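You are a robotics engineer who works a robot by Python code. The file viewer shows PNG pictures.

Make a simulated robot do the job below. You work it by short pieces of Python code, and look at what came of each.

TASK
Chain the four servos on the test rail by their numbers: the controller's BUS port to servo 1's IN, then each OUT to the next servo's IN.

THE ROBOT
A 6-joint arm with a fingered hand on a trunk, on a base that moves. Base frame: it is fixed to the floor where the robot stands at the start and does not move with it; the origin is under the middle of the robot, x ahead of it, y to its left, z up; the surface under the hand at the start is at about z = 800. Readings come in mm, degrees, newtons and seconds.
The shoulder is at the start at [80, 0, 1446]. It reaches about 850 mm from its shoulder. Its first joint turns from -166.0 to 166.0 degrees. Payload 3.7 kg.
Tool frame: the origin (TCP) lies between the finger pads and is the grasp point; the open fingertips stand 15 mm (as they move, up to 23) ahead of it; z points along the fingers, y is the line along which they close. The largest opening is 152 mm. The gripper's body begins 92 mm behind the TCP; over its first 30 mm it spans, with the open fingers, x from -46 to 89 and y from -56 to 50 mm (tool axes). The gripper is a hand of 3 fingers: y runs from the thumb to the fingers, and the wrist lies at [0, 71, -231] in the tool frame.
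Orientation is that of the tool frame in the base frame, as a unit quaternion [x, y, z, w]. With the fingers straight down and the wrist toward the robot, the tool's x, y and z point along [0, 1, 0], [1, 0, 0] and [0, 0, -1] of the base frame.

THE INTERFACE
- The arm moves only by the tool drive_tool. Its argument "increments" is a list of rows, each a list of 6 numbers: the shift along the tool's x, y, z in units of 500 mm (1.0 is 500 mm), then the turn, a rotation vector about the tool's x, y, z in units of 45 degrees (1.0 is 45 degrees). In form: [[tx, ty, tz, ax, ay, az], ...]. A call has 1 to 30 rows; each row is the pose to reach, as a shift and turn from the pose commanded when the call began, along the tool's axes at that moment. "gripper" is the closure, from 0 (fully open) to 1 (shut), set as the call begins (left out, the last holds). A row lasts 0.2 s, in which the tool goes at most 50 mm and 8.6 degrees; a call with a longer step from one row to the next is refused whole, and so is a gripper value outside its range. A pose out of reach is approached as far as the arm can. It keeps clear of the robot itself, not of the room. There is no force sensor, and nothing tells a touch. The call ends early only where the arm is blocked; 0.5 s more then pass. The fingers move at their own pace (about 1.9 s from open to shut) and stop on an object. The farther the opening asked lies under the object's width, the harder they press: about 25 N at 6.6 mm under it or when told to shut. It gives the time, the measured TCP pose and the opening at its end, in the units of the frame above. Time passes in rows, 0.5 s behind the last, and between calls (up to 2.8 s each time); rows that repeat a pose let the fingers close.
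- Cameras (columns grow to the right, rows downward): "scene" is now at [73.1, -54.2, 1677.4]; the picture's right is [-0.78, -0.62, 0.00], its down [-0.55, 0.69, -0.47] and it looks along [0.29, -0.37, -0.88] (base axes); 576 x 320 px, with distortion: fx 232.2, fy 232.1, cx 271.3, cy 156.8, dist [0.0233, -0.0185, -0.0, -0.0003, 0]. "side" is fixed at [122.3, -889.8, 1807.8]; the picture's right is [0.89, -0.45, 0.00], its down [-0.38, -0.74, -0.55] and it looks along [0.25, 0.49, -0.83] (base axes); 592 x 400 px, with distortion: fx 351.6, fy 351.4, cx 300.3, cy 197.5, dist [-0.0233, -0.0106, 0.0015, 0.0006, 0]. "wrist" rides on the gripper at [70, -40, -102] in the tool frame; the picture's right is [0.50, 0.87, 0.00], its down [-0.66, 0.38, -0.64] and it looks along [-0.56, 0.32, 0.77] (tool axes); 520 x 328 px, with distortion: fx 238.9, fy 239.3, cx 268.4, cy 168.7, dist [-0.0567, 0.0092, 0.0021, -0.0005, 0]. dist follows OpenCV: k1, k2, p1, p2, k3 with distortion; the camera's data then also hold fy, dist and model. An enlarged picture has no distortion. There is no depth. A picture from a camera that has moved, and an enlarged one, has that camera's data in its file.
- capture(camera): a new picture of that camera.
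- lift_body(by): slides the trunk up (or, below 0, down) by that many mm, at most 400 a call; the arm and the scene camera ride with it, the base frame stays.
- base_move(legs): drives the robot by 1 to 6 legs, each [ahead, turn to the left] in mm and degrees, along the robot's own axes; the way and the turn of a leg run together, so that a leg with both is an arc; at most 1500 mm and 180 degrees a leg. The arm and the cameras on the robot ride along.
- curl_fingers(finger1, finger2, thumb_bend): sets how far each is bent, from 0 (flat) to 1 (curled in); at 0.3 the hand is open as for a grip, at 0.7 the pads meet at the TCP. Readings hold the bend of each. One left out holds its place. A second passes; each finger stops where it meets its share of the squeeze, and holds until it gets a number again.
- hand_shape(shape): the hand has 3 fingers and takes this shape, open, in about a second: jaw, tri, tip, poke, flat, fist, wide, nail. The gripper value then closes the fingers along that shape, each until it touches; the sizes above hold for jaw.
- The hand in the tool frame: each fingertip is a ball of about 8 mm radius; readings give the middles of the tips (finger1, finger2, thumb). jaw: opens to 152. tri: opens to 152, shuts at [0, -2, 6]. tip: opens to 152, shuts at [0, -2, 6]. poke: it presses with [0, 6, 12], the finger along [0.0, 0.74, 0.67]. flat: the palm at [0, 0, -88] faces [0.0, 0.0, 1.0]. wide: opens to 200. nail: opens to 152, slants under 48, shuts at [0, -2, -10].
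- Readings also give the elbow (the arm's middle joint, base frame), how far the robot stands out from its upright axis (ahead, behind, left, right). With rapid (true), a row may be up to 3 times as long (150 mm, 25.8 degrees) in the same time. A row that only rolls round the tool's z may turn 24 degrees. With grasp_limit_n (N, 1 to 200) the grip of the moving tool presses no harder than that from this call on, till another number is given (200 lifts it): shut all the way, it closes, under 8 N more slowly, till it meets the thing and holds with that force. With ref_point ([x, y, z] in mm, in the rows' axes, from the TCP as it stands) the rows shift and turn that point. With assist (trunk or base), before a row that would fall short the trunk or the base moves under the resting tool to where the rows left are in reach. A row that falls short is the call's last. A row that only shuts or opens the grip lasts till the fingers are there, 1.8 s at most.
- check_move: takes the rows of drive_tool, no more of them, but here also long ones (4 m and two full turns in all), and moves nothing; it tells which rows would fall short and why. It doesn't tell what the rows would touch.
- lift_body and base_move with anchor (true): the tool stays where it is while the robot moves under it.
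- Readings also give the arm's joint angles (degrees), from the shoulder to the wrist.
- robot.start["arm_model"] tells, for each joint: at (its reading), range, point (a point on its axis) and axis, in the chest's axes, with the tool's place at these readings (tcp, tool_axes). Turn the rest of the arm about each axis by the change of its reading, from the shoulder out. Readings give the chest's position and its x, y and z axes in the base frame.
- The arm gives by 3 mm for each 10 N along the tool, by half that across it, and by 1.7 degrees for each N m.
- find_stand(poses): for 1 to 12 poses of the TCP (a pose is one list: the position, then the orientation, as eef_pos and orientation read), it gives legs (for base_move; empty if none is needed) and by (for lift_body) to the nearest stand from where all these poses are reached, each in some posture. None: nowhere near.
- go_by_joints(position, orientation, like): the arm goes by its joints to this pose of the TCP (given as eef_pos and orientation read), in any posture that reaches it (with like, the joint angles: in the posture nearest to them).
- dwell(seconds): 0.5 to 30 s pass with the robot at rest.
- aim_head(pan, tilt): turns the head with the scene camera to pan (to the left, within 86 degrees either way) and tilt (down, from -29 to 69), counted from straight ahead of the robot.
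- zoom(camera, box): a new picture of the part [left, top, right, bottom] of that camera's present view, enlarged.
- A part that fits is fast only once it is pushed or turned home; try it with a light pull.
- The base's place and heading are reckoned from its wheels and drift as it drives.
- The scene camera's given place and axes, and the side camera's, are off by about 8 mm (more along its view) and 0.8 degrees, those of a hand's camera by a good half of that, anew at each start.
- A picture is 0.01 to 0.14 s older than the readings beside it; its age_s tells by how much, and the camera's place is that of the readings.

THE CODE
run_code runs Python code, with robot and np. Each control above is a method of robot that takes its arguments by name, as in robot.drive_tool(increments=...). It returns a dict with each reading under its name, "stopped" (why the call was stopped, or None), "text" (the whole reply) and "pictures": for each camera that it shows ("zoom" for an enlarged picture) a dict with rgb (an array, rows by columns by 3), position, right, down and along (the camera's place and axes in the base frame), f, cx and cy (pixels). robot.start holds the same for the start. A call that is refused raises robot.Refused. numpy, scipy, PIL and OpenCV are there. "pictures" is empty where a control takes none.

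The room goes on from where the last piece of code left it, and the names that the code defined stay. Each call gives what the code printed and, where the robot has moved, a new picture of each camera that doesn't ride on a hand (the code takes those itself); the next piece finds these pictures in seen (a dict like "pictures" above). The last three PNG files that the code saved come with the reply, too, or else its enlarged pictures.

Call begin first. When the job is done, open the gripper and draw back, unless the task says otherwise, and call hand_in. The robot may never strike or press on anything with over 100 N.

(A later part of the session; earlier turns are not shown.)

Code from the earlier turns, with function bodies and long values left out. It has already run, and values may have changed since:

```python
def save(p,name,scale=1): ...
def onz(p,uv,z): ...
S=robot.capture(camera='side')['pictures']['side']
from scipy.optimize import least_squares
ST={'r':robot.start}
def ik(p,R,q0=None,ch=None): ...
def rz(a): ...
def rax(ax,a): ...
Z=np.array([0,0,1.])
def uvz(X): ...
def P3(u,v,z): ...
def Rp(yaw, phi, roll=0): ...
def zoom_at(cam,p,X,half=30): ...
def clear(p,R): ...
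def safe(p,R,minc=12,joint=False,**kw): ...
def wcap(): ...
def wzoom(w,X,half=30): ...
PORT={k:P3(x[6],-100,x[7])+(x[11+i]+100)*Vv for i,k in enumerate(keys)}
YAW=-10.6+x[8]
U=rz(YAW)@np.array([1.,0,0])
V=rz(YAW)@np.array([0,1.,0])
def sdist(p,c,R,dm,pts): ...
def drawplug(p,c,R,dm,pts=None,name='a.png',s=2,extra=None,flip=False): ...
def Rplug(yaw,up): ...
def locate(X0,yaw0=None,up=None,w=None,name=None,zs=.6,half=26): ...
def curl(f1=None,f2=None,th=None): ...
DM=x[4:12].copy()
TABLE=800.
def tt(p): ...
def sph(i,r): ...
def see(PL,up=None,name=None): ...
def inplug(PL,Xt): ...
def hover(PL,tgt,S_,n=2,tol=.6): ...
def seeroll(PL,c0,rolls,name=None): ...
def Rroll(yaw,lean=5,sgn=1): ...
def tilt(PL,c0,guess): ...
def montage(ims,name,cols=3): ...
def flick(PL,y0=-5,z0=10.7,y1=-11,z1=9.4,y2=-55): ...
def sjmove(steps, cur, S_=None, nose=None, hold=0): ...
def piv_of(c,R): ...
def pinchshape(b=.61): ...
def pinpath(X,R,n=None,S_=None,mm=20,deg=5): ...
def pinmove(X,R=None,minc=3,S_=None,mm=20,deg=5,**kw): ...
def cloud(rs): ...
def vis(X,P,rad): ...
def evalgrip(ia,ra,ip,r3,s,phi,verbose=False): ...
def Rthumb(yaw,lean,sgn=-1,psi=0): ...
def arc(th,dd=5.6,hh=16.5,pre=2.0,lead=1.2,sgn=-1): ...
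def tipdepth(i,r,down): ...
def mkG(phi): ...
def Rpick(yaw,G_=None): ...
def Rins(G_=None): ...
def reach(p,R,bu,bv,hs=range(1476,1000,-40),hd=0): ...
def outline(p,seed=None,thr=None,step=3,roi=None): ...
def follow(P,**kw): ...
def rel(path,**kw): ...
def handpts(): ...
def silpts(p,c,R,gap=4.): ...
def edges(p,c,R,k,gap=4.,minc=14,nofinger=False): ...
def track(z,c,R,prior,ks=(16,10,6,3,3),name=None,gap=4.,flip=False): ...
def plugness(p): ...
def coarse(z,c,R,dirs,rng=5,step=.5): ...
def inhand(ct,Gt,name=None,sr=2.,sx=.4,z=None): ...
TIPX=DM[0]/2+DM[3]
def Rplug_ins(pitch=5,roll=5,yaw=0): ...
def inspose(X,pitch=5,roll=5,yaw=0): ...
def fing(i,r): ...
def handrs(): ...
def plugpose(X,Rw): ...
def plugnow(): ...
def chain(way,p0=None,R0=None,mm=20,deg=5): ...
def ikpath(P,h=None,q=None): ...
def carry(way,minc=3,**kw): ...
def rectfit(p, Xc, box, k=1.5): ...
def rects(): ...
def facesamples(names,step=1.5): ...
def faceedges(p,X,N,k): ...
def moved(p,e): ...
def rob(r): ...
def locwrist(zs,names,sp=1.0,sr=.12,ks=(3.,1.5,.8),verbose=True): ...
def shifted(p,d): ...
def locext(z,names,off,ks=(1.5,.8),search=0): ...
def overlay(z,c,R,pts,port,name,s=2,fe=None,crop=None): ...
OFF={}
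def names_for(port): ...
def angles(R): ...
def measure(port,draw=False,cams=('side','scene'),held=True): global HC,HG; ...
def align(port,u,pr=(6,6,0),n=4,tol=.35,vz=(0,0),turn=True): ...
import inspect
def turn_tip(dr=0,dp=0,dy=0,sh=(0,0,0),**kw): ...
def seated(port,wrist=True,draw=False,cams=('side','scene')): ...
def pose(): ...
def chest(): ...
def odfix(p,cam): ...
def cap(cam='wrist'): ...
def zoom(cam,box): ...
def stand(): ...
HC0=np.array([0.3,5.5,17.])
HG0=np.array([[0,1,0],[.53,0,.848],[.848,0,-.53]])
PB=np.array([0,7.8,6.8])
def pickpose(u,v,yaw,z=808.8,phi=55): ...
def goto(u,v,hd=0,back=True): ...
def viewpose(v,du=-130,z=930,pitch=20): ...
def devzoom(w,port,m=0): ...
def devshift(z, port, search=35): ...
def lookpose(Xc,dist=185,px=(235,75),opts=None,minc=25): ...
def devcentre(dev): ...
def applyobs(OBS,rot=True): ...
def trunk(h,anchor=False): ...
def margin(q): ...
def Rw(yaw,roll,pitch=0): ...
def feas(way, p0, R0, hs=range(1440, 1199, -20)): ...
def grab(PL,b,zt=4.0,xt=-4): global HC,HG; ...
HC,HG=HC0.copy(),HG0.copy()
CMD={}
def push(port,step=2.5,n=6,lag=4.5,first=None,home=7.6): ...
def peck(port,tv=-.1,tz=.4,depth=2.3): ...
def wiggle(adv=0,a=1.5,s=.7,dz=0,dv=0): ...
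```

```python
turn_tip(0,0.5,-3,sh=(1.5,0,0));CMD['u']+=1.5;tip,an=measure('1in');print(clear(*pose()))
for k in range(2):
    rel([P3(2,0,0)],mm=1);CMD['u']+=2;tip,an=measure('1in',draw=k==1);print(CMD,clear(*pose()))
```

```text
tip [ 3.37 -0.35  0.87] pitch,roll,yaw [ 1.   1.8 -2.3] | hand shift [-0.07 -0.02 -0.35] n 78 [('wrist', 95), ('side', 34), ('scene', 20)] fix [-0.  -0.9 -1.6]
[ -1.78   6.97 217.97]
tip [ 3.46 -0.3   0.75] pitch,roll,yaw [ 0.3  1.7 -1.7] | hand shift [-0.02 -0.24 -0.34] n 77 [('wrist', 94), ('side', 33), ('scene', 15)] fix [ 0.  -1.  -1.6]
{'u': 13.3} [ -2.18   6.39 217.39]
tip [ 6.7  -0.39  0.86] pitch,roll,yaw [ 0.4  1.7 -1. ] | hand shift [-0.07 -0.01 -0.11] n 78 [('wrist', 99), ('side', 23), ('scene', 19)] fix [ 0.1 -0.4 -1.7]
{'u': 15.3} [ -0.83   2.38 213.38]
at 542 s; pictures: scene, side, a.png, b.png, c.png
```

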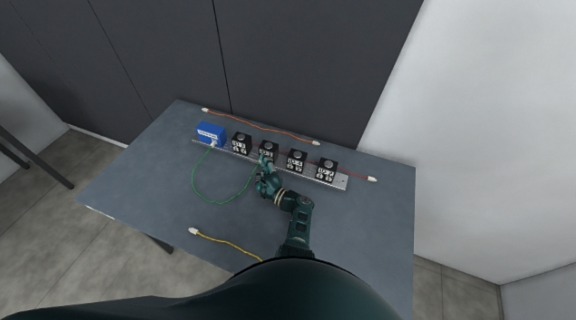

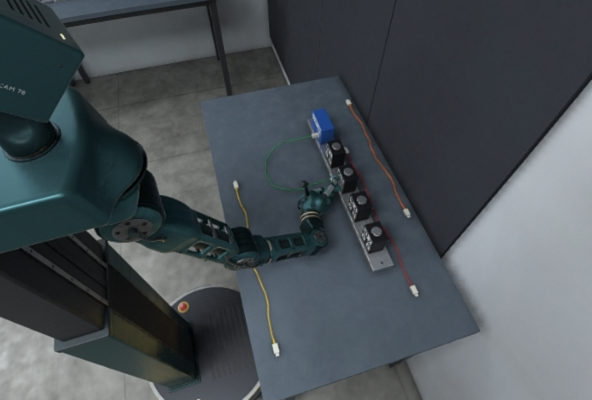

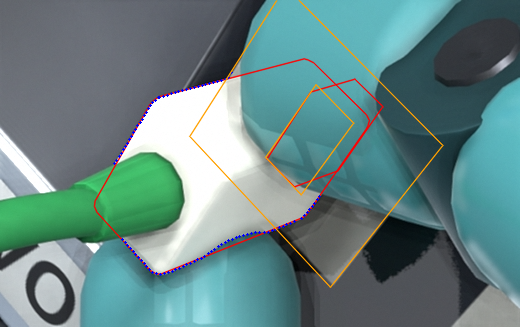

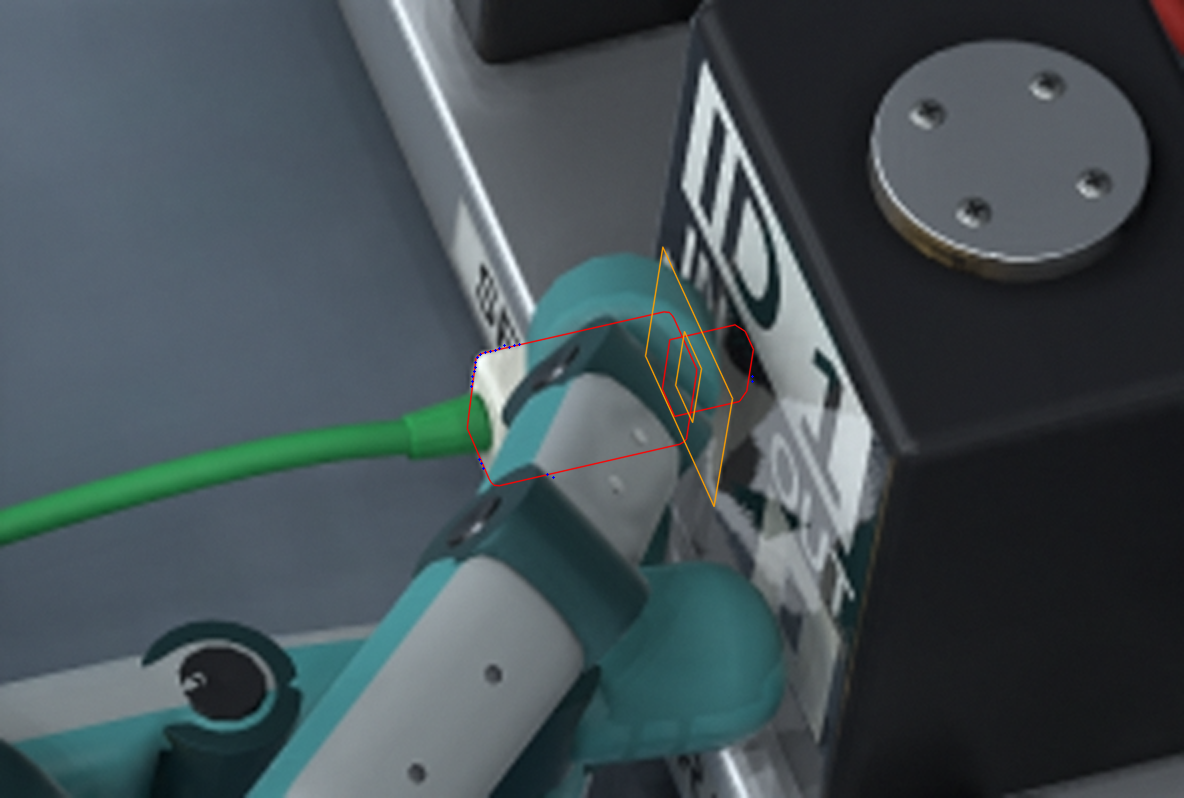

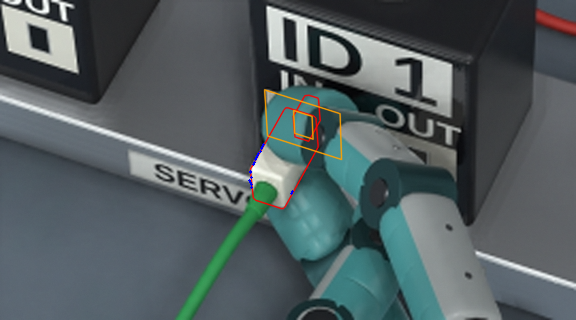

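```python
for k in range(2):
    rel([P3(1.8,0,0)],mm=1);CMD['u']+=1.8;tip,an=measure('1in');print(CMD,clear(*pose()))
for k in range(4):
    rel([P3(-2.5,0,0)],mm=1.5);CMD['u']-=2.5;tip,an=measure('1in',draw=k==3);print(CMD,HC)
```

```text
tip [ 7.45 -0.38  0.96] pitch,roll,yaw [-0.2  1.9 -0.7] | hand shift [-0.1  -0.16 -0.49] n 81 [('wrist', 99), ('side', 26), ('scene', 20)] fix [-0.1 -0.4 -1.1]
{'u': 17.1} [ -2.03   0.9  211.9 ]
tip [ 7.49 -0.36  1.04] pitch,roll,yaw [-0.4  1.8 -0.6] | hand shift [-0.02 -0.25 -0.66] n 82 [('wrist', 101), ('side', 27), ('scene', 22)] fix [-0.2 -1.  -0.8]
{'u': 18.900000000000002} [ -2.02   0.69 211.69]
tip [ 7.45 -0.38  1.08] pitch,roll,yaw [-0.3  1.8 -0.6] | hand shift [-0.01  0.22 -0.01] n 76 [('wrist', 99), ('side', 27), ('scene', 21)] fix [-0.4 -1.3 -1.7]
{'u': 16.400000000000002} [ 0.74  4.33 13.84]
tip [ 7.41 -0.42  1.13] pitch,roll,yaw [-0.2  1.8 -0.7] | hand shift [0.02 0.15 0.32] n 79 [('wrist', 100), ('side', 25), ('scene', 22)] fix [-0.4 -1.4 -1.7]
{'u': 13.900000000000002} [ 0.76  4.48 14.16]
tip [ 7.46 -0.44  1.08] pitch,roll,yaw [ 0.1  2.  -1.5] | hand shift [-0.13  0.34  0.45] n 75 [('wrist', 99), ('side', 24), ('scene', 21)] fix [-0.4 -0.2 -1.4]
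{'u': 11.400000000000002} [ 0.63  4.82 14.61]
tip [ 7.24 -0.63  1.  ] pitch,roll,yaw [ 0.4  2.1 -3.6] | hand shift [-0.03  0.59  0.66] n 77 [('wrist', 100), ('side', 18), ('scene', 21)] fix [-0.2  0.  -1.1]
{'u': 8.900000000000002} [ 0.6   5.41 15.28]
at 547 s; pictures: scene, side, a.png, b.png, c.png
```

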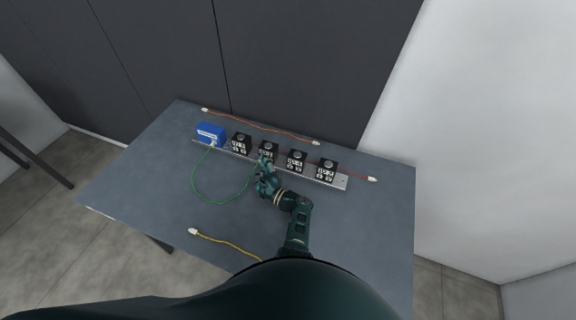

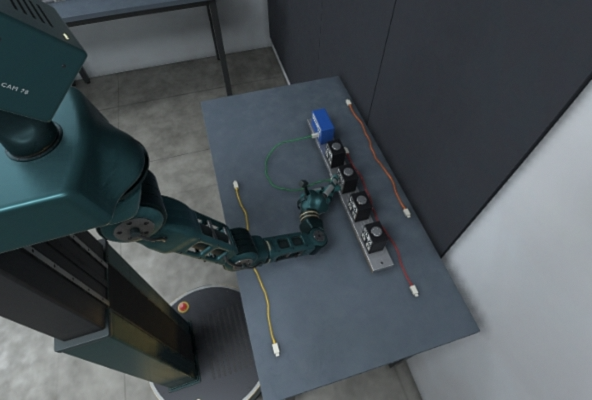

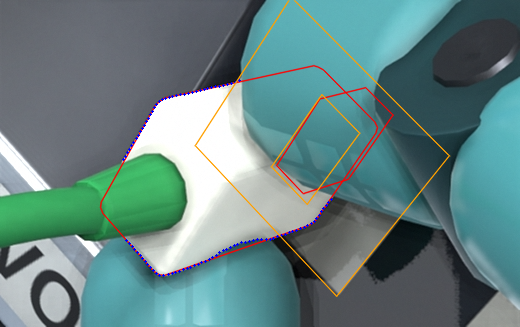

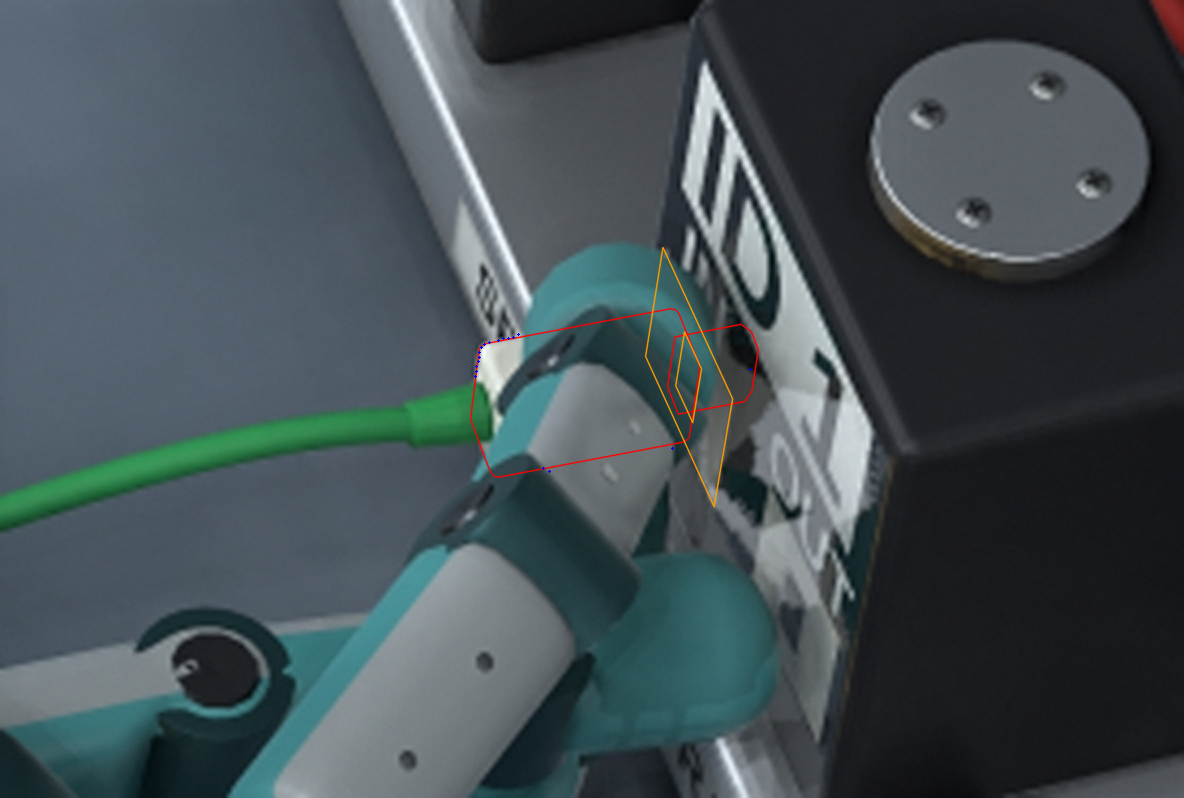

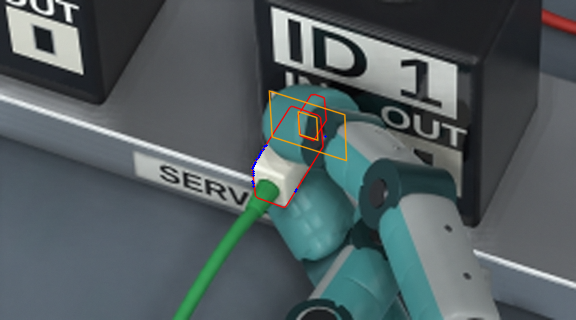

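```python
def release(port,out=True):
    r=rel([P3(2.5,-1,0),P3(4,-1.2,0),P3(1.5,-1.2,0.3)],mm=1.5);measure(port)
    r=curl(.61,.64);print(r['fingertips'])
    dR=rax(U,-3)
    r=rel([(P3(-2,-5,0),dR),(P3(-6,-16,1),dR),(P3(-22,-28,8),dR),(P3(-45,-35,35),dR)],mm=6)
release('1in')
src=inspect.getsource(seated).replace("nofinger=True","nofinger=nm!='wrist'");exec(src)
p=cap('scene');z=zoom_at('scene',p,PORT['1in']-U*12,45);d,n=locext(z,names_for('1in'),(0,0),ks=(2.5,1.2,.8),search=25);OFF['scene']=d
seated('1in',draw=True)
```

```text
tip [ 7.32 -0.55  1.05] pitch,roll,yaw [-0.2  2.5 -2.9] | hand shift [-0.13 -0.6   0.02] n 76 [('wrist', 101), ('side', 24), ('scene', 20)] fix [ 0.3 -1.9 -1.1]
[[14.7, 9.0, 10.6], [-18.9, 11.6, 6.1], [0.5, 36.2, -11.9]]
1in seated tip [7.24 0.1  0.07] pitch,roll,yaw [ 3.9  5.9 -0.2] [('wrist', 46), ('side', 78), ('scene', 42)]
at 554 s; pictures: scene, side, a.png, b.png, c.png
```

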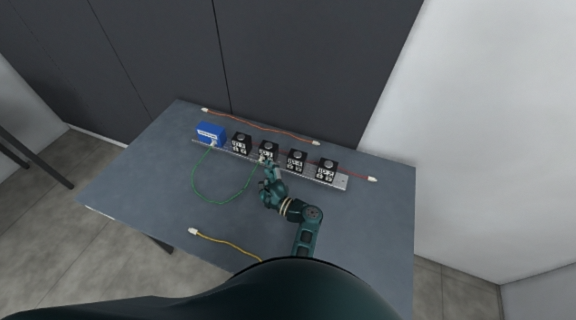

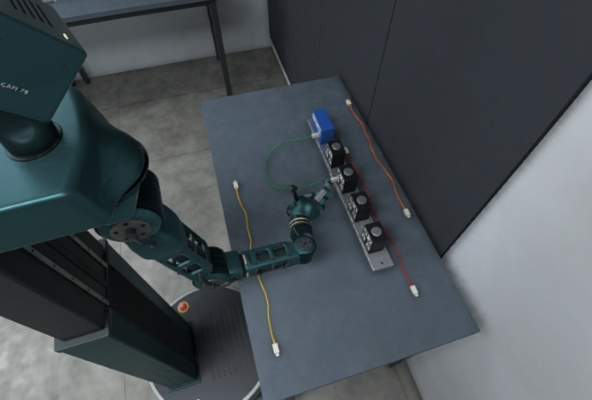

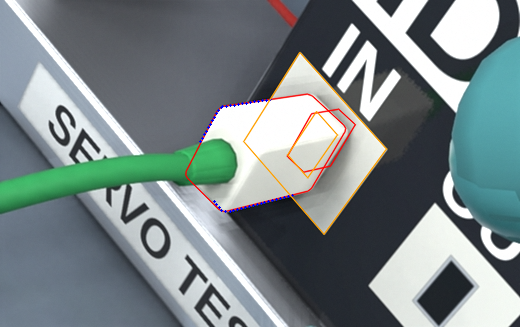

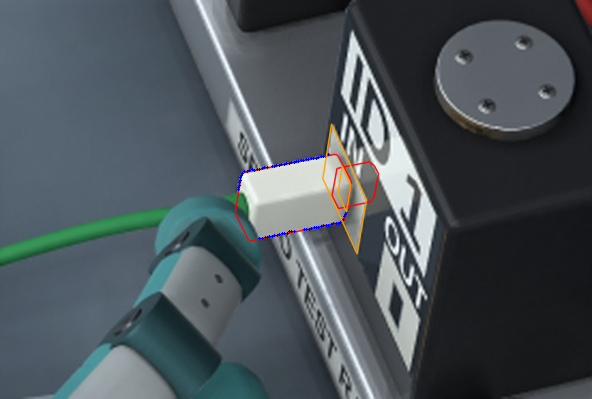

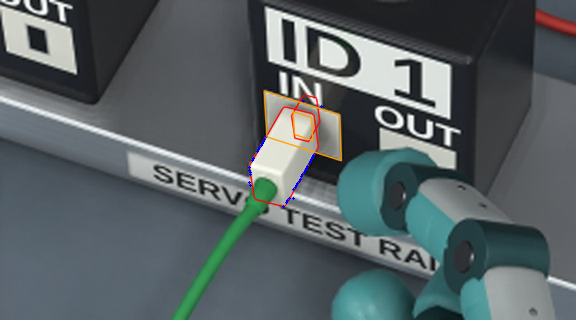

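```python
Ss=shifted(S,OFF['side']*S['f'])
a=zoom_at('side',Ss,PORT['1in']-U*8,20);b=zoom_at('side',Ss,PORT['bus']-U*8,20);w=wcap();c=wzoom(w,PORT['1in']-U*8+V*-8,24)
save(a,'a.png',2);save(b,'b.png',2);save(c,'c.png',2)
print(ST['r']['fingertips'])
```

```text
Traceback (most recent call last):
  File "code128", line 3, in <module>
    save(a,'a.png',2);save(b,'b.png',2);save(c,'c.png',2)
    ~~~~^^^^^^^^^^^^^
  File "code1", line 6, in save
    im=Image.fromarray(p['rgb'].astype('uint8'))
                       ~^^^^^^^
TypeError: 'NoneType' object is not subscriptable
at 554 s; pictures: 1564_zoom.png
```

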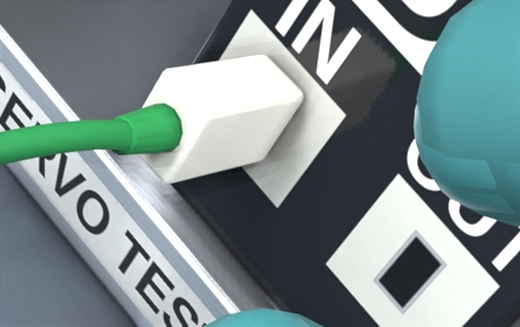

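```python
def sideplug(px,half=11):
    z=zoom('side',[px[0]-half*1.48,px[1]-half,px[0]+half*1.48,px[1]+half]);z=shifted(z,OFF['side']*z['f']);return z
def rough(px,name=None):
    # plug position and heading from the fixed side camera
    z=sideplug(px);pts,m=outline(z,np.array([296,200.]));ys,xs=np.nonzero(m);c0=onz(z,np.array([xs.mean(),ys.mean()]),804.8);d=np.linalg.norm(c0-z['position']);best=[]
    for up in (False,True):
      for y0 in range(0,360,45):
        h=TABLE+(DM[1] if up else DM[2])/2
        s=least_squares(lambda x:sdist(z,np.r_[x[:2],h],Rplug(x[2],up),DM,pts)*d/z['f']/.3,np.r_[c0[:2],y0],loss='soft_l1',max_nfev=30);best.append((s.cost/len(pts),up,np.r_[s.x[:2],h],s.x[2]))
    best.sort(key=lambda b:b[0]);cst,up,c,y=best[0];y=(y-YAW+180)%360-180
    if name: drawplug(z,c,Rplug(y+YAW,up),DM,pts,name,1)
    print('rough',uvz(c),round(y,1),'up' if up else 'flat',round(cst,2));return uvz(c),y,up
r=rel([P3(-30,-10,40)],mm=20);r=trunk(1380)
c,y,up=rough((236,185),'a.png')
r=curl(.6,.6);r=curl(.612,.612);print(r['fingertips'])
for z_ in(900,845,809): print(ik(*pickpose(c[0],c[1],y,z=z_)))
```

```text
rough [ 280.32 -109.65  804.78] 89.4 flat 0.16
[[22.1, 12.9, 6.5], [-21.9, 13.3, 5.9], [0.5, 36.2, -11.9]]
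(array([-46.77,  -3.29,   0.  , 112.16,   9.86, -97.35, -38.77]), 1.94436309813238e-13)
(array([-46.77,  -4.14,   0.  , 101.04,   9.81, -85.56, -40.81]), 7.756141314379657e-13)
(array([-46.77,  -3.64,   0.  ,  92.68,  10.  , -77.81, -42.17]), 2.4420752460488935e-13)
at 558 s; pictures: scene, side, a.png
```

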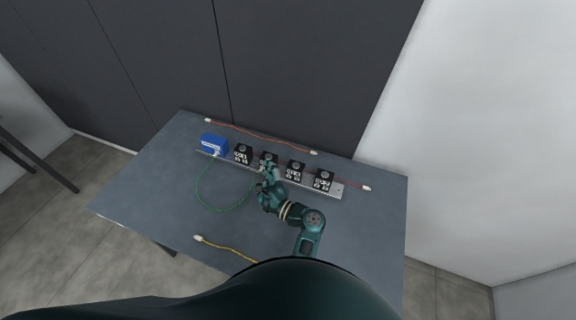

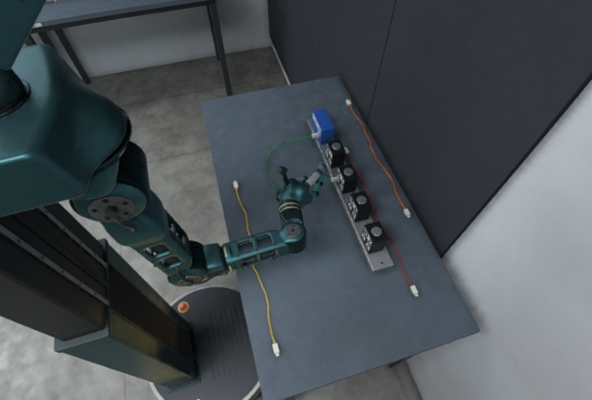

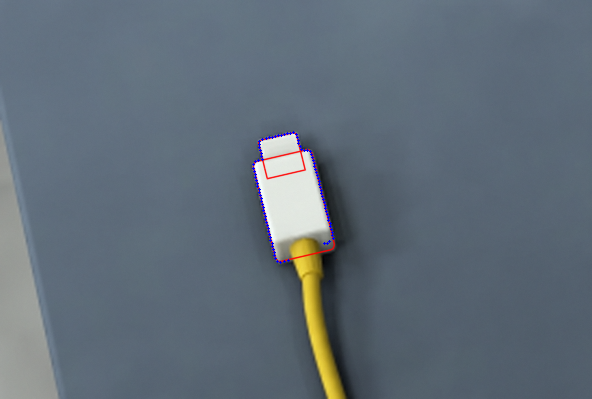

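```python
def approach(c,y,z1=910):
    r=safe(*pickpose(c[0],c[1],y,z=z1),minc=30,joint=True)
    r=safe(*pickpose(c[0],c[1],y,z=843),minc=15)
    PL=locate(P3(c[0],c[1],805),YAW+y,False);PL=see(PL,name='a.png');print(uvz(PL['c']),PL['yaw']-YAW,PL['cost'])
    assert np.linalg.norm(uvz(PL['c'])[:2]-c[:2])<15 and abs((PL['yaw']-YAW-y+180)%360-180)<6
    R=Rp(PL['yaw']-YAW,55,0);r=pinmove(PL['c']+rz(PL['yaw'])@[-4,0,18],R,S_=PB)
    PL,b=hover(PL,[-4,0,9],PB,3);PL=see(PL,name='b.png');return PL,inplug(PL,PB)
PL,b=approach(c,y);print(b,PL['yaw']-YAW)
HC,HG=HC0.copy(),HG0.copy();y0=PL['yaw']-YAW;pv=uvz(PORT['1out'])[1]
way=[(PL['c']+Z*50,Rw(y0,0)),(P3(370,-150,890),Rw(55,10,5)),(P3(460,-220,900),Rw(20,45,7)),(P3(530,pv,890),Rplug_ins(7,4)),(PORT['1out']-U*(TIPX+18),Rplug_ins(5,3))]
o=feas(way,PL['c'],PL['R'])
```

```text
plug [ 277.57 -114.05  804.36] yaw(table) 90.1 flat cost [(np.float64(0.01), False)] 122
[ 277.72 -113.82  804.22] 90.23035476198243 0.028596987649234025
hover [-2.97 -0.22  9.86] 0.17
[-3.1  -0.13  9.9 ] 89.743903581001
[ 277. -114.  855.] (1260, 1440, 10) [ 33.5 279.2 490.2]
[ 370. -150.  890.] (1320, 1440, 7) [ 66.2 210.7 418.6]
[ 460. -220.  900.] (1320, 1440, 7) [ 84.8 146.  354.1]
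[ 530. -247.  890.] (1200, 1440, 13) [ 37.4  82.5 292.1]
[ 580. -247.  844.] (1200, 1380, 10) [-11.2  31.6 242.6]
at 565 s; pictures: scene, side, a.png, b.png
```

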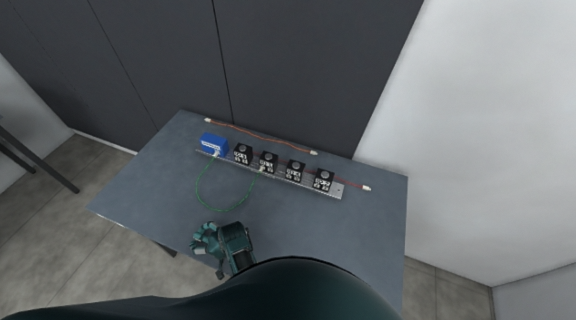

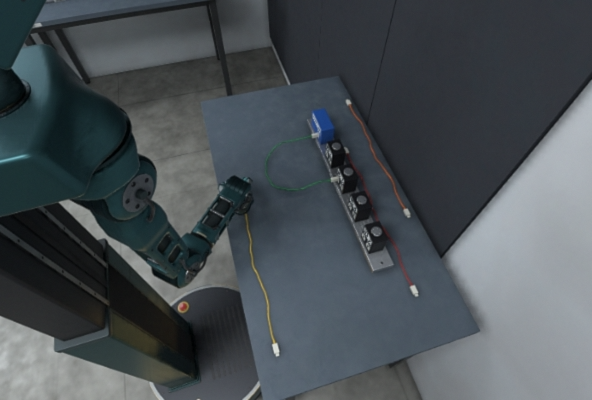

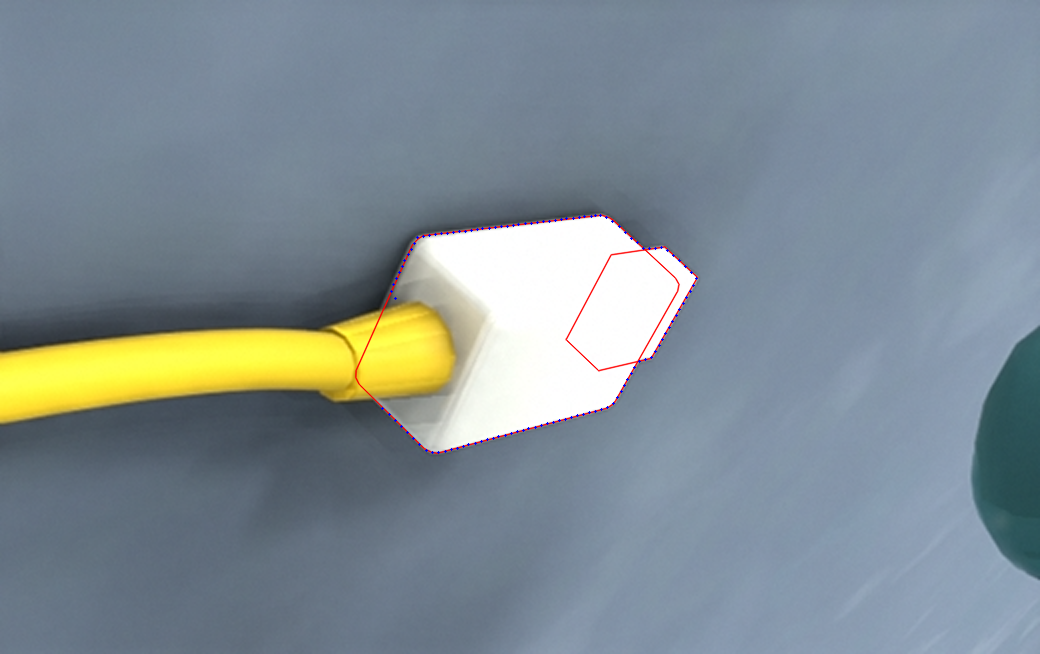

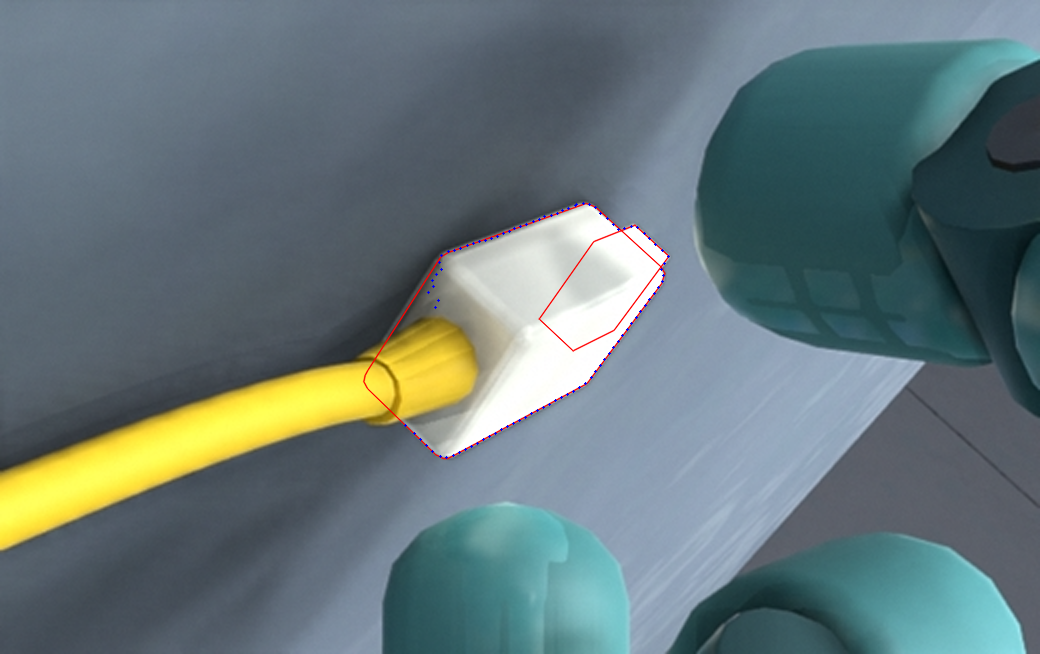

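```python
def grab(PL,b,zt=4.0,xt=-4):
    global HC,HG
    rel([rz(PL['yaw'])@(np.array([xt,0,zt])-b)],mm=3)
    PL2=see(PL);b2=inplug(PL2,PB);print('before closing',b2,round(PL2['cost'],2),round(PL2['yaw']-YAW,1))
    if b2[2]>zt+.7 and abs(b2[2]-zt)<3: rel([Z*(zt-b2[2])],mm=3);PL2=see(PL2);b2=inplug(PL2,PB);print('again',b2)
    r=curl(.7,.7);print(r['fingertips'],r['bend'])
    r=rel([Z*6,Z*25],mm=6);print(r['fingertips'],r['bend'])
    HC,HG=HC0.copy(),HG0.copy();z=tt(zoom('wrist',[235,120,315,172]));drawplug(z,HC,HG,DM,None,'a.png',2)
    return PL2
PL=grab(PL,b)
```

```text
before closing [-4.8   0.98  4.44] 0.13 89.8
[[12.8, 7.1, 9.6], [-12.8, 8.4, 10.1], [0.5, 36.2, -11.9]] [0.65, 0.65, 0.78]
[[12.8, 7.1, 9.6], [-12.8, 8.4, 10.1], [0.5, 36.2, -11.9]] [0.65, 0.65, 0.78]
at 569 s; pictures: scene, side, a.png
```

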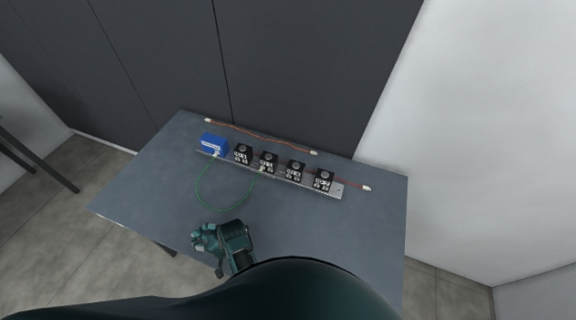

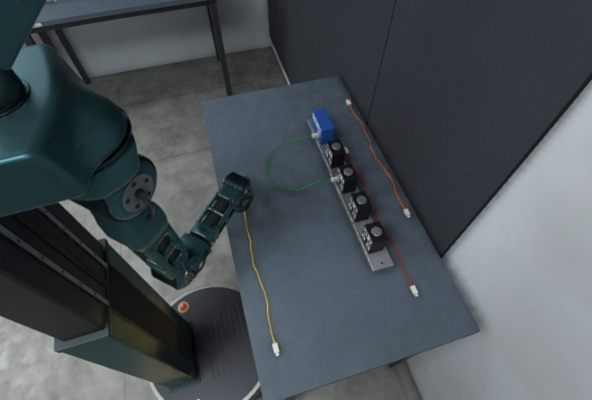

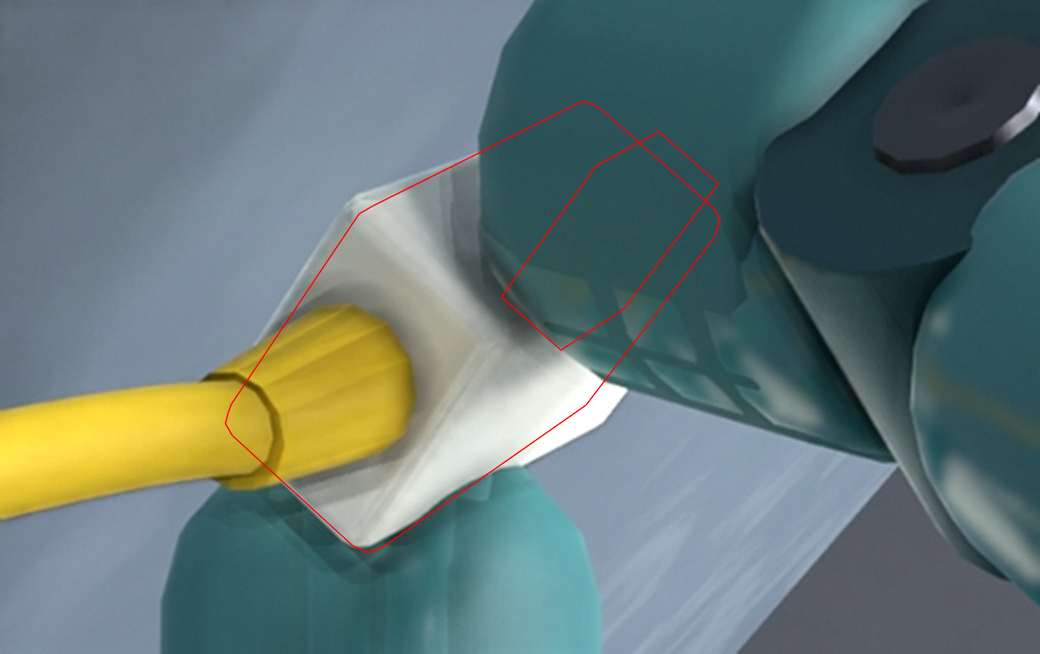

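```python
def sceneoff(port):
    p=cap('scene');z=zoom_at('scene',p,PORT[port]-U*12,45);d,n=locext(z,names_for(port),(0,0),ks=(2.5,1.2,.8),search=22);OFF['scene']=d
    z=zoom_at('side',shifted(S,OFF['side']*S['f']),PORT[port]-U*12,45);d2,n2=locext(z,names_for(port),OFF['side'],ks=(2.5,1.2,.8),search=5);OFF['side']=d2;print('cams',np.round(d,4).tolist(),n,np.round(d2,4).tolist(),n2)
r=carry(way[:4],minc=10);print(r['fingertips'])
r=trunk(1310,True)
r=carry([(PORT['1out']-U*(TIPX+30)+Z*8,Rplug_ins(5,3))],minc=3);print(r['fingertips'],clear(*pose()))
sceneoff('1out')
for k in range(3): measure('1out',draw=k==2)
```

```text
[[12.1, 6.7, 9.7], [-12.8, 8.4, 10.1], [0.5, 36.2, -11.9]]
[[12.1, 6.7, 9.7], [-12.8, 8.4, 10.1], [0.5, 36.2, -11.9]] [  7.33  42.32 253.32]
cams [-0.0027, -0.0067] 225 [-0.0114, 0.0017] 222
tip [-29.73  -0.44   6.35] pitch,roll,yaw [ 1.5  5.5 -3. ] | hand shift [-0.14 -0.02  0.29] n 139 [('wrist', 79), ('side', 71), ('scene', 15)] fix [-0.5 -0.4 -1.2]
tip [-29.82  -0.73   6.81] pitch,roll,yaw [ 0.7  5.5 -3.5] | hand shift [ 0.19  0.03 -0.17] n 140 [('wrist', 81), ('side', 71), ('scene', 15)] fix [-0.5 -0.4 -1.2]
tip [-29.82  -0.74   6.84] pitch,roll,yaw [ 0.6  5.5 -3.6] | hand shift [-0.02  0.    0.05] n 140 [('wrist', 84), ('side', 71), ('scene', 15)] fix [-0.6 -0.4 -1.2]
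at 579 s; pictures: scene, side, a.png, b.png, c.png
```

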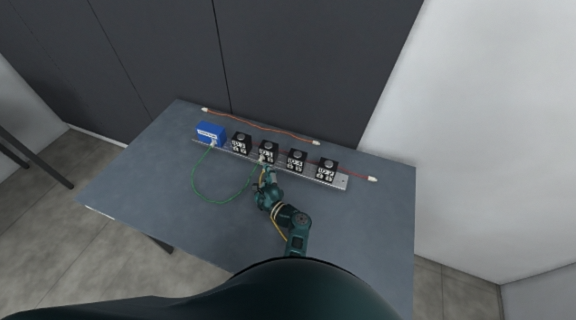

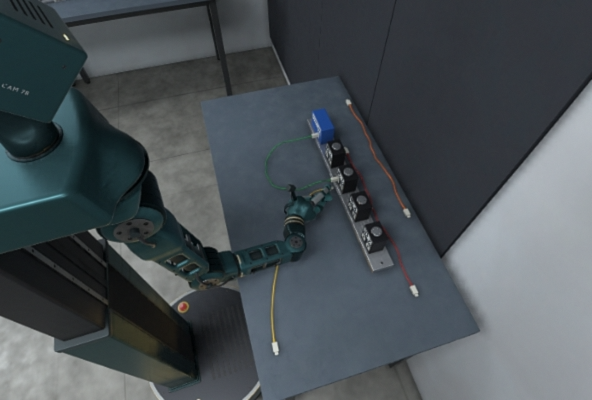

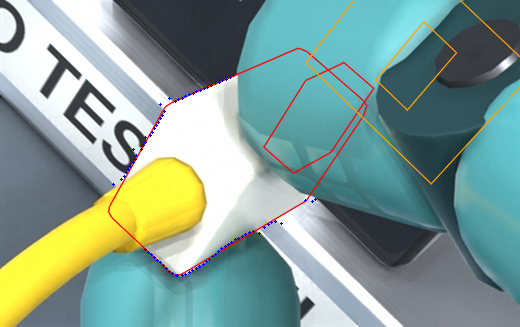

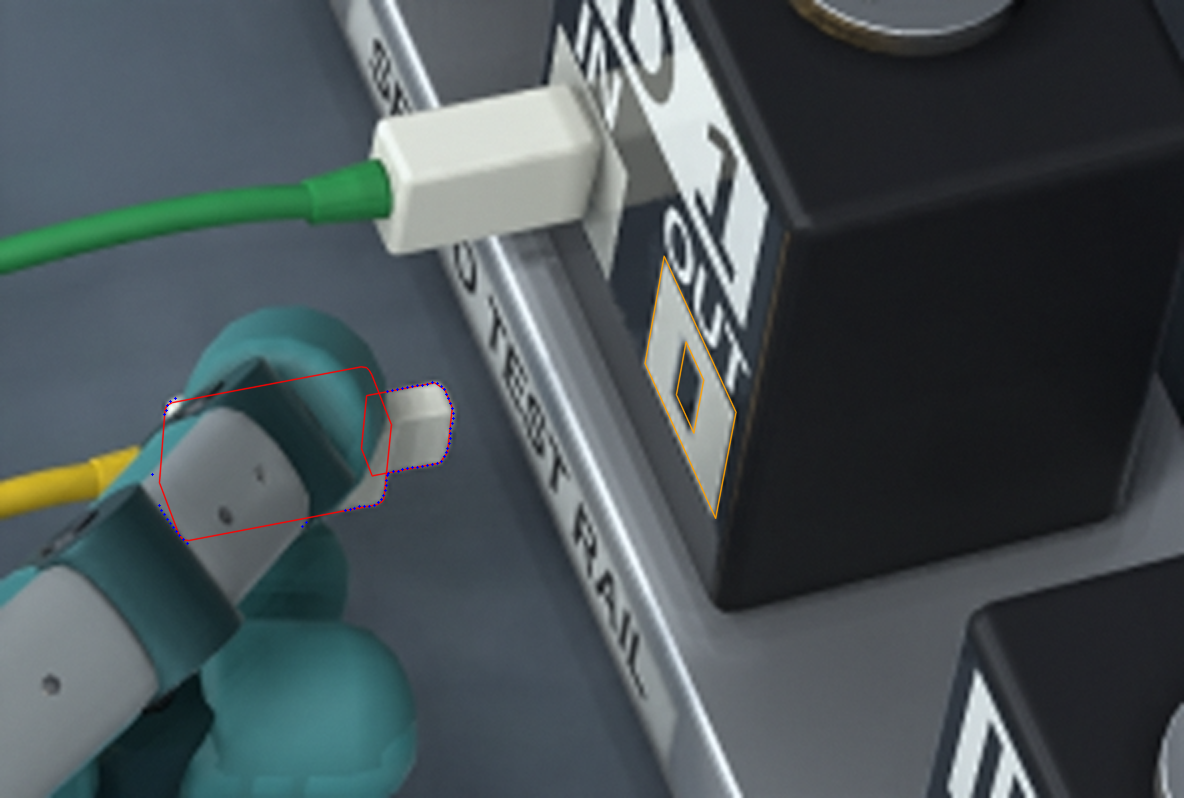

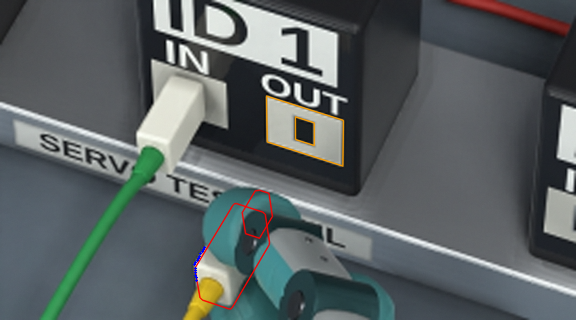

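```python
for pr in[(2,3),(3,3),(3,2),(4,2)]: print(pr,clear(*inspose(PORT['1out']+Z*.5,*pr)))
tip=align('1out',-12,pr=(3,3,0),n=1,vz=(-.3,1.5))
tip=align('1out',-2.5,pr=(3,3,0),n=3,tol=.4,vz=(-.3,.55))
print(clear(*pose()));measure('1out',draw=True)
```

```text
(2, 3) [ -1.06  13.34 224.34]
(3, 3) [ -0.01  13.09 224.09]
(3, 2) [ -0.83  13.09 224.09]
(4, 2) [  0.23  12.84 223.84]
tip [-29.82  -0.74   6.83] pitch,roll,yaw [ 0.7  5.4 -3.6] | hand shift [ 0.05 -0.   -0.08] n 139 [('wrist', 83), ('side', 71), ('scene', 15)] fix [-0.5 -0.4 -1.2]
tip [-11.76  -1.8    0.93] pitch,roll,yaw [4.  2.9 0.4] | hand shift [-0.14 -0.06  0.03] n 138 [('wrist', 87), ('side', 43), ('scene', 12)] fix [-1.2 -1.1 -1. ]
tip [-11.73  -1.73   0.8 ] pitch,roll,yaw [4.2 3.  0.5] | hand shift [-0.07  0.    0.06] n 138 [('wrist', 88), ('side', 42), ('scene', 13)] fix [-1.2 -1.1 -1. ]
tip [-4.49  0.91 -0.54] pitch,roll,yaw [3.6 3.3 0.2] | hand shift [-0.09 -0.    0.02] n 135 [('wrist', 90), ('side', 43), ('scene', 9)] fix [-1.3 -0.5 -1.5]
tip [-1.82 -0.48 -0.3 ] pitch,roll,yaw [ 3.9  3.4 -0. ] | hand shift [-0.14  0.05  0.19] n 135 [('wrist', 92), ('side', 44), ('scene', 10)] fix [-0.3 -0.1 -1.1]
tip [-2.53 -0.97  0.73] pitch,roll,yaw [ 3.9  3.6 -0.1] | hand shift [-0.05  0.04  0.07] n 136 [('wrist', 91), ('side', 45), ('scene', 8)] fix [-1.3  0.4 -1.1]
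[  1.3   14.87 225.87]
tip [-2.51 -0.97  0.74] pitch,roll,yaw [ 3.9  3.6 -0.2] | hand shift [ 0.01 -0.01 -0.01] n 135 [('wrist', 91), ('side', 45), ('scene', 10)] fix [-1.3  0.4 -1.1]
at 583 s; pictures: scene, side, a.png, b.png, c.png
```

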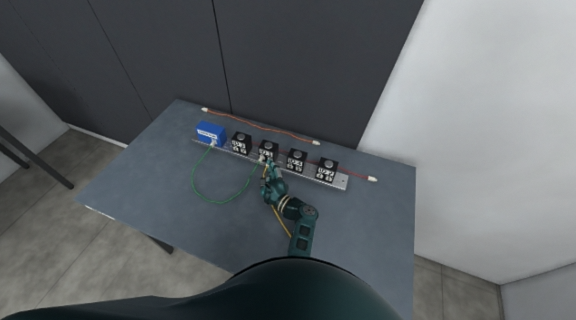

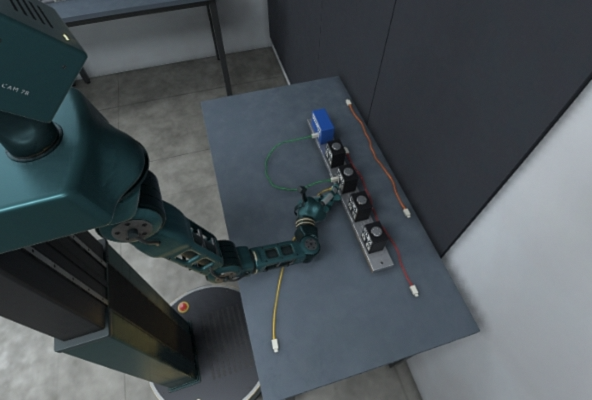

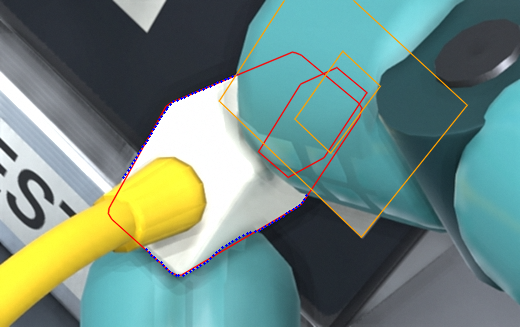

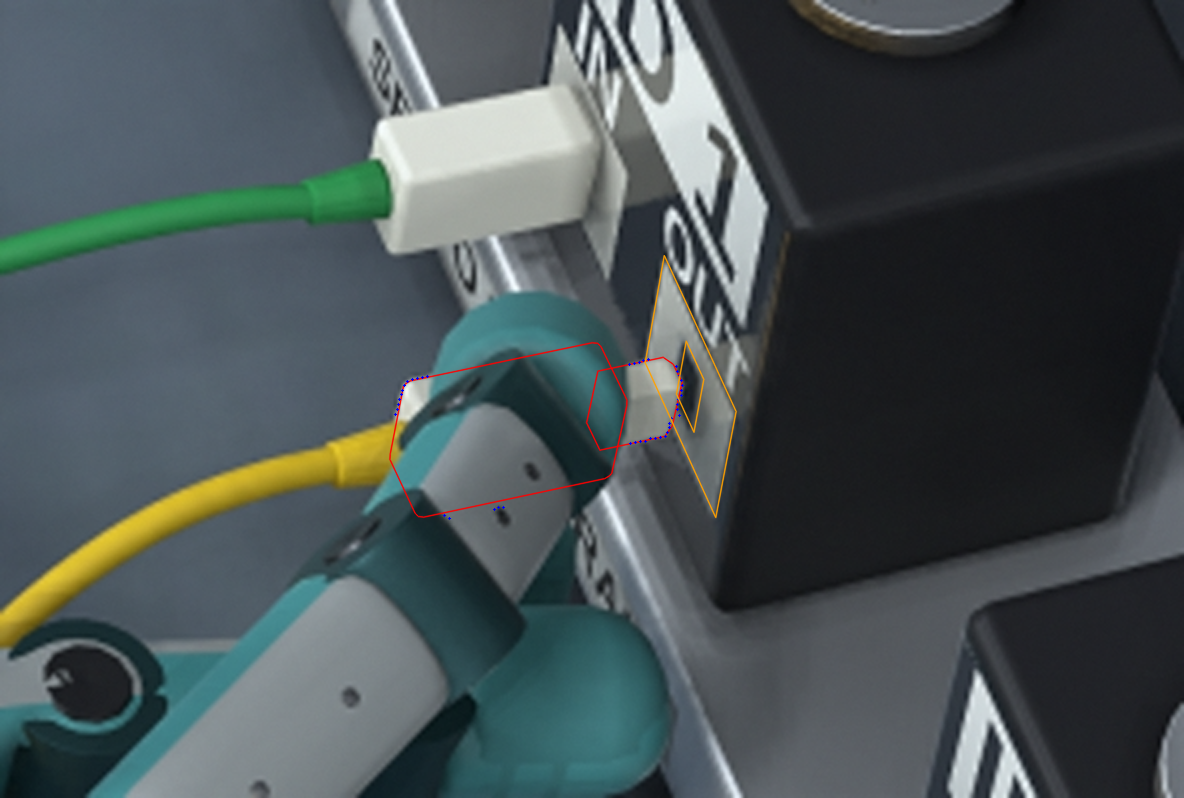

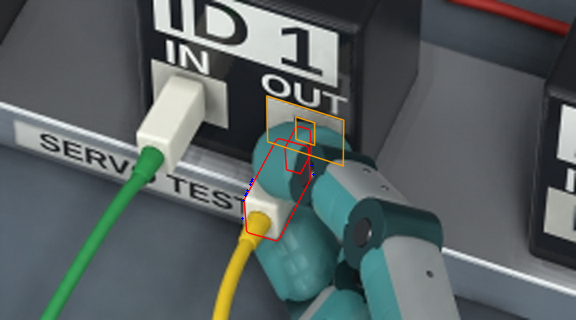

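```python
tip=peck('1out',tv=-.3,tz=.5,depth=2.0)
for k in range(2):
    if tip[0]<.5: break
    rel([P3(2,0,0)],mm=1);CMD['u']+=2;tip,an=measure('1out');print(CMD,clear(*pose()))
measure('1out',draw=True)
```

```text
tip [ 0.4  -0.31  0.85] pitch,roll,yaw [ 4.9  3.3 -0.4] | hand shift [ 0.04 -0.3  -0.84] n 132 [('wrist', 88), ('side', 27), ('scene', 8)] fix [-0.6 -1.1 -1.3]
tip [ 0.38 -0.32  0.81] pitch,roll,yaw [ 5.   3.3 -0.4] | hand shift [-0.03  0.    0.03] n 131 [('wrist', 87), ('side', 28), ('scene', 12)] fix [-0.7 -1.2 -1.3]
at 584 s; pictures: scene, side, a.png, b.png, c.png
```

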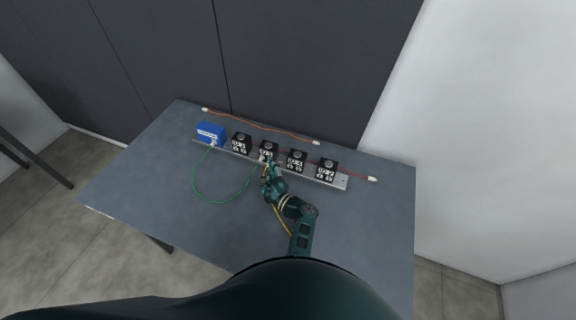

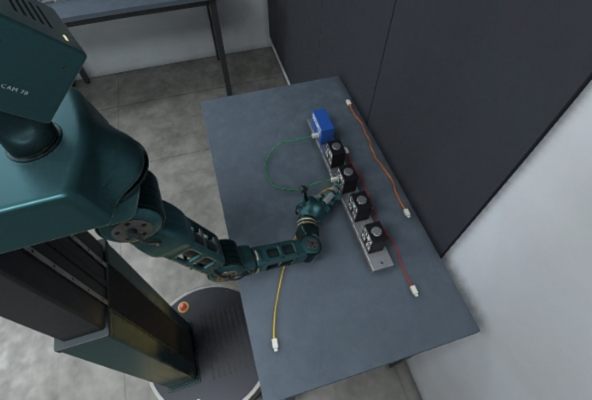

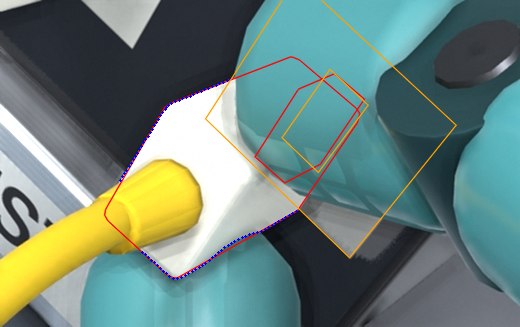

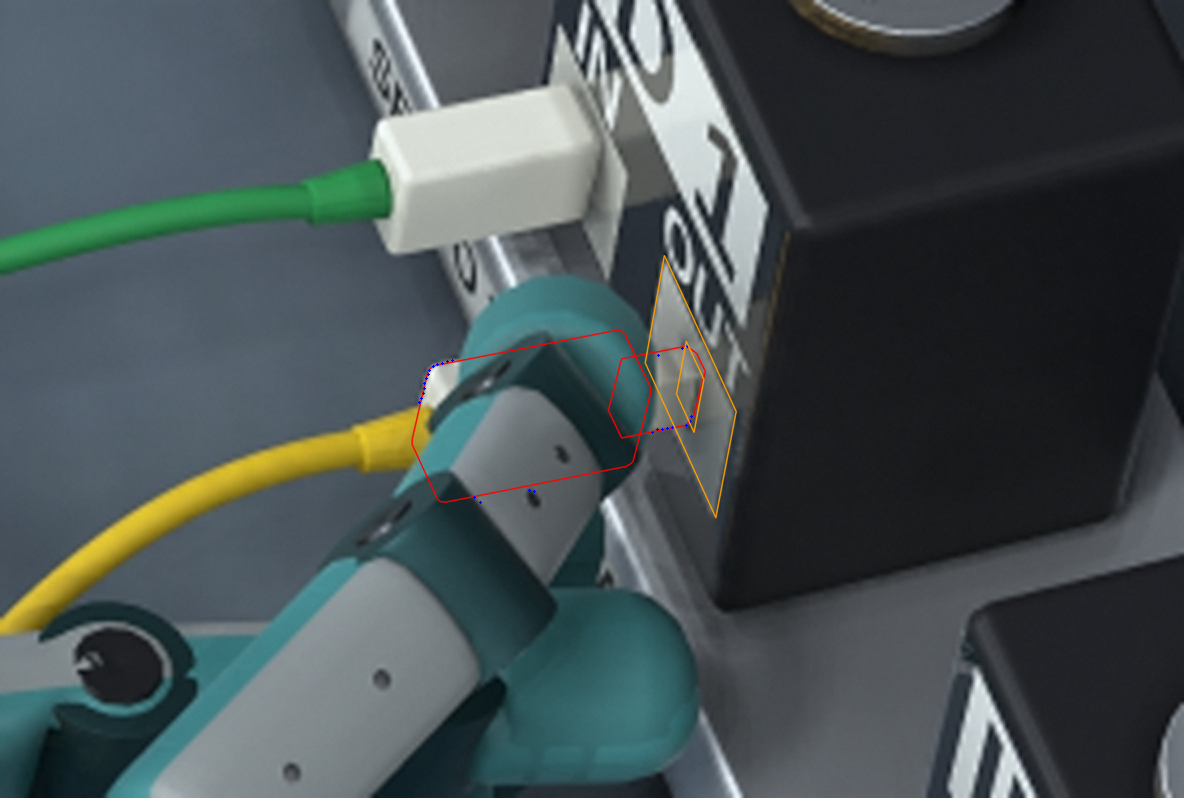

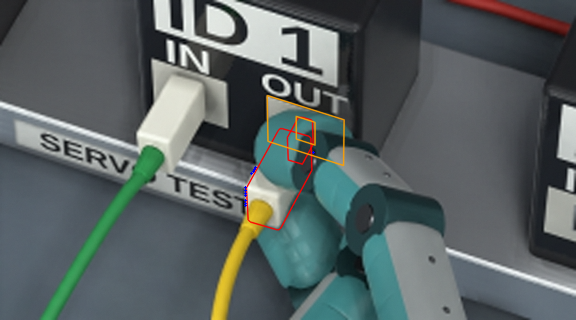

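```python
rel([P3(0,0,-1.3),P3(1.5,0,-1.3)],mm=1);CMD['u']+=1.5;tip,an=measure('1out');print(CMD,clear(*pose()))
for k in range(2):
    rel([P3(2,0,0)],mm=1);CMD['u']+=2;tip,an=measure('1out',draw=k==1);print(CMD,clear(*pose()))
```

```text
tip [ 0.64 -0.12  0.09] pitch,roll,yaw [4.3 3.1 1.1] | hand shift [-0.18 -0.26 -0.26] n 134 [('wrist', 91), ('side', 26), ('scene', 10)] fix [-0.8  0.2 -0.9]
{'u': 3.5} [  0.65  11.02 222.02]
tip [ 1.19 -0.17  0.3 ] pitch,roll,yaw [3.7 3.1 1.9] | hand shift [-0.03 -0.16 -0.28] n 137 [('wrist', 90), ('side', 25), ('scene', 9)] fix [-0.5 -1.5 -1.4]
{'u': 5.5} [  1.91   9.73 220.73]
tip [ 1.96 -0.05 -0.03] pitch,roll,yaw [3.8 3.3 1.3] | hand shift [-0.05 -0.06 -0.21] n 136 [('wrist', 89), ('side', 25), ('scene', 9)] fix [-1.8 -0.3 -1. ]
{'u': 7.5} [  1.51   7.52 218.52]
at 587 s; pictures: scene, side, a.png, b.png, c.png
```

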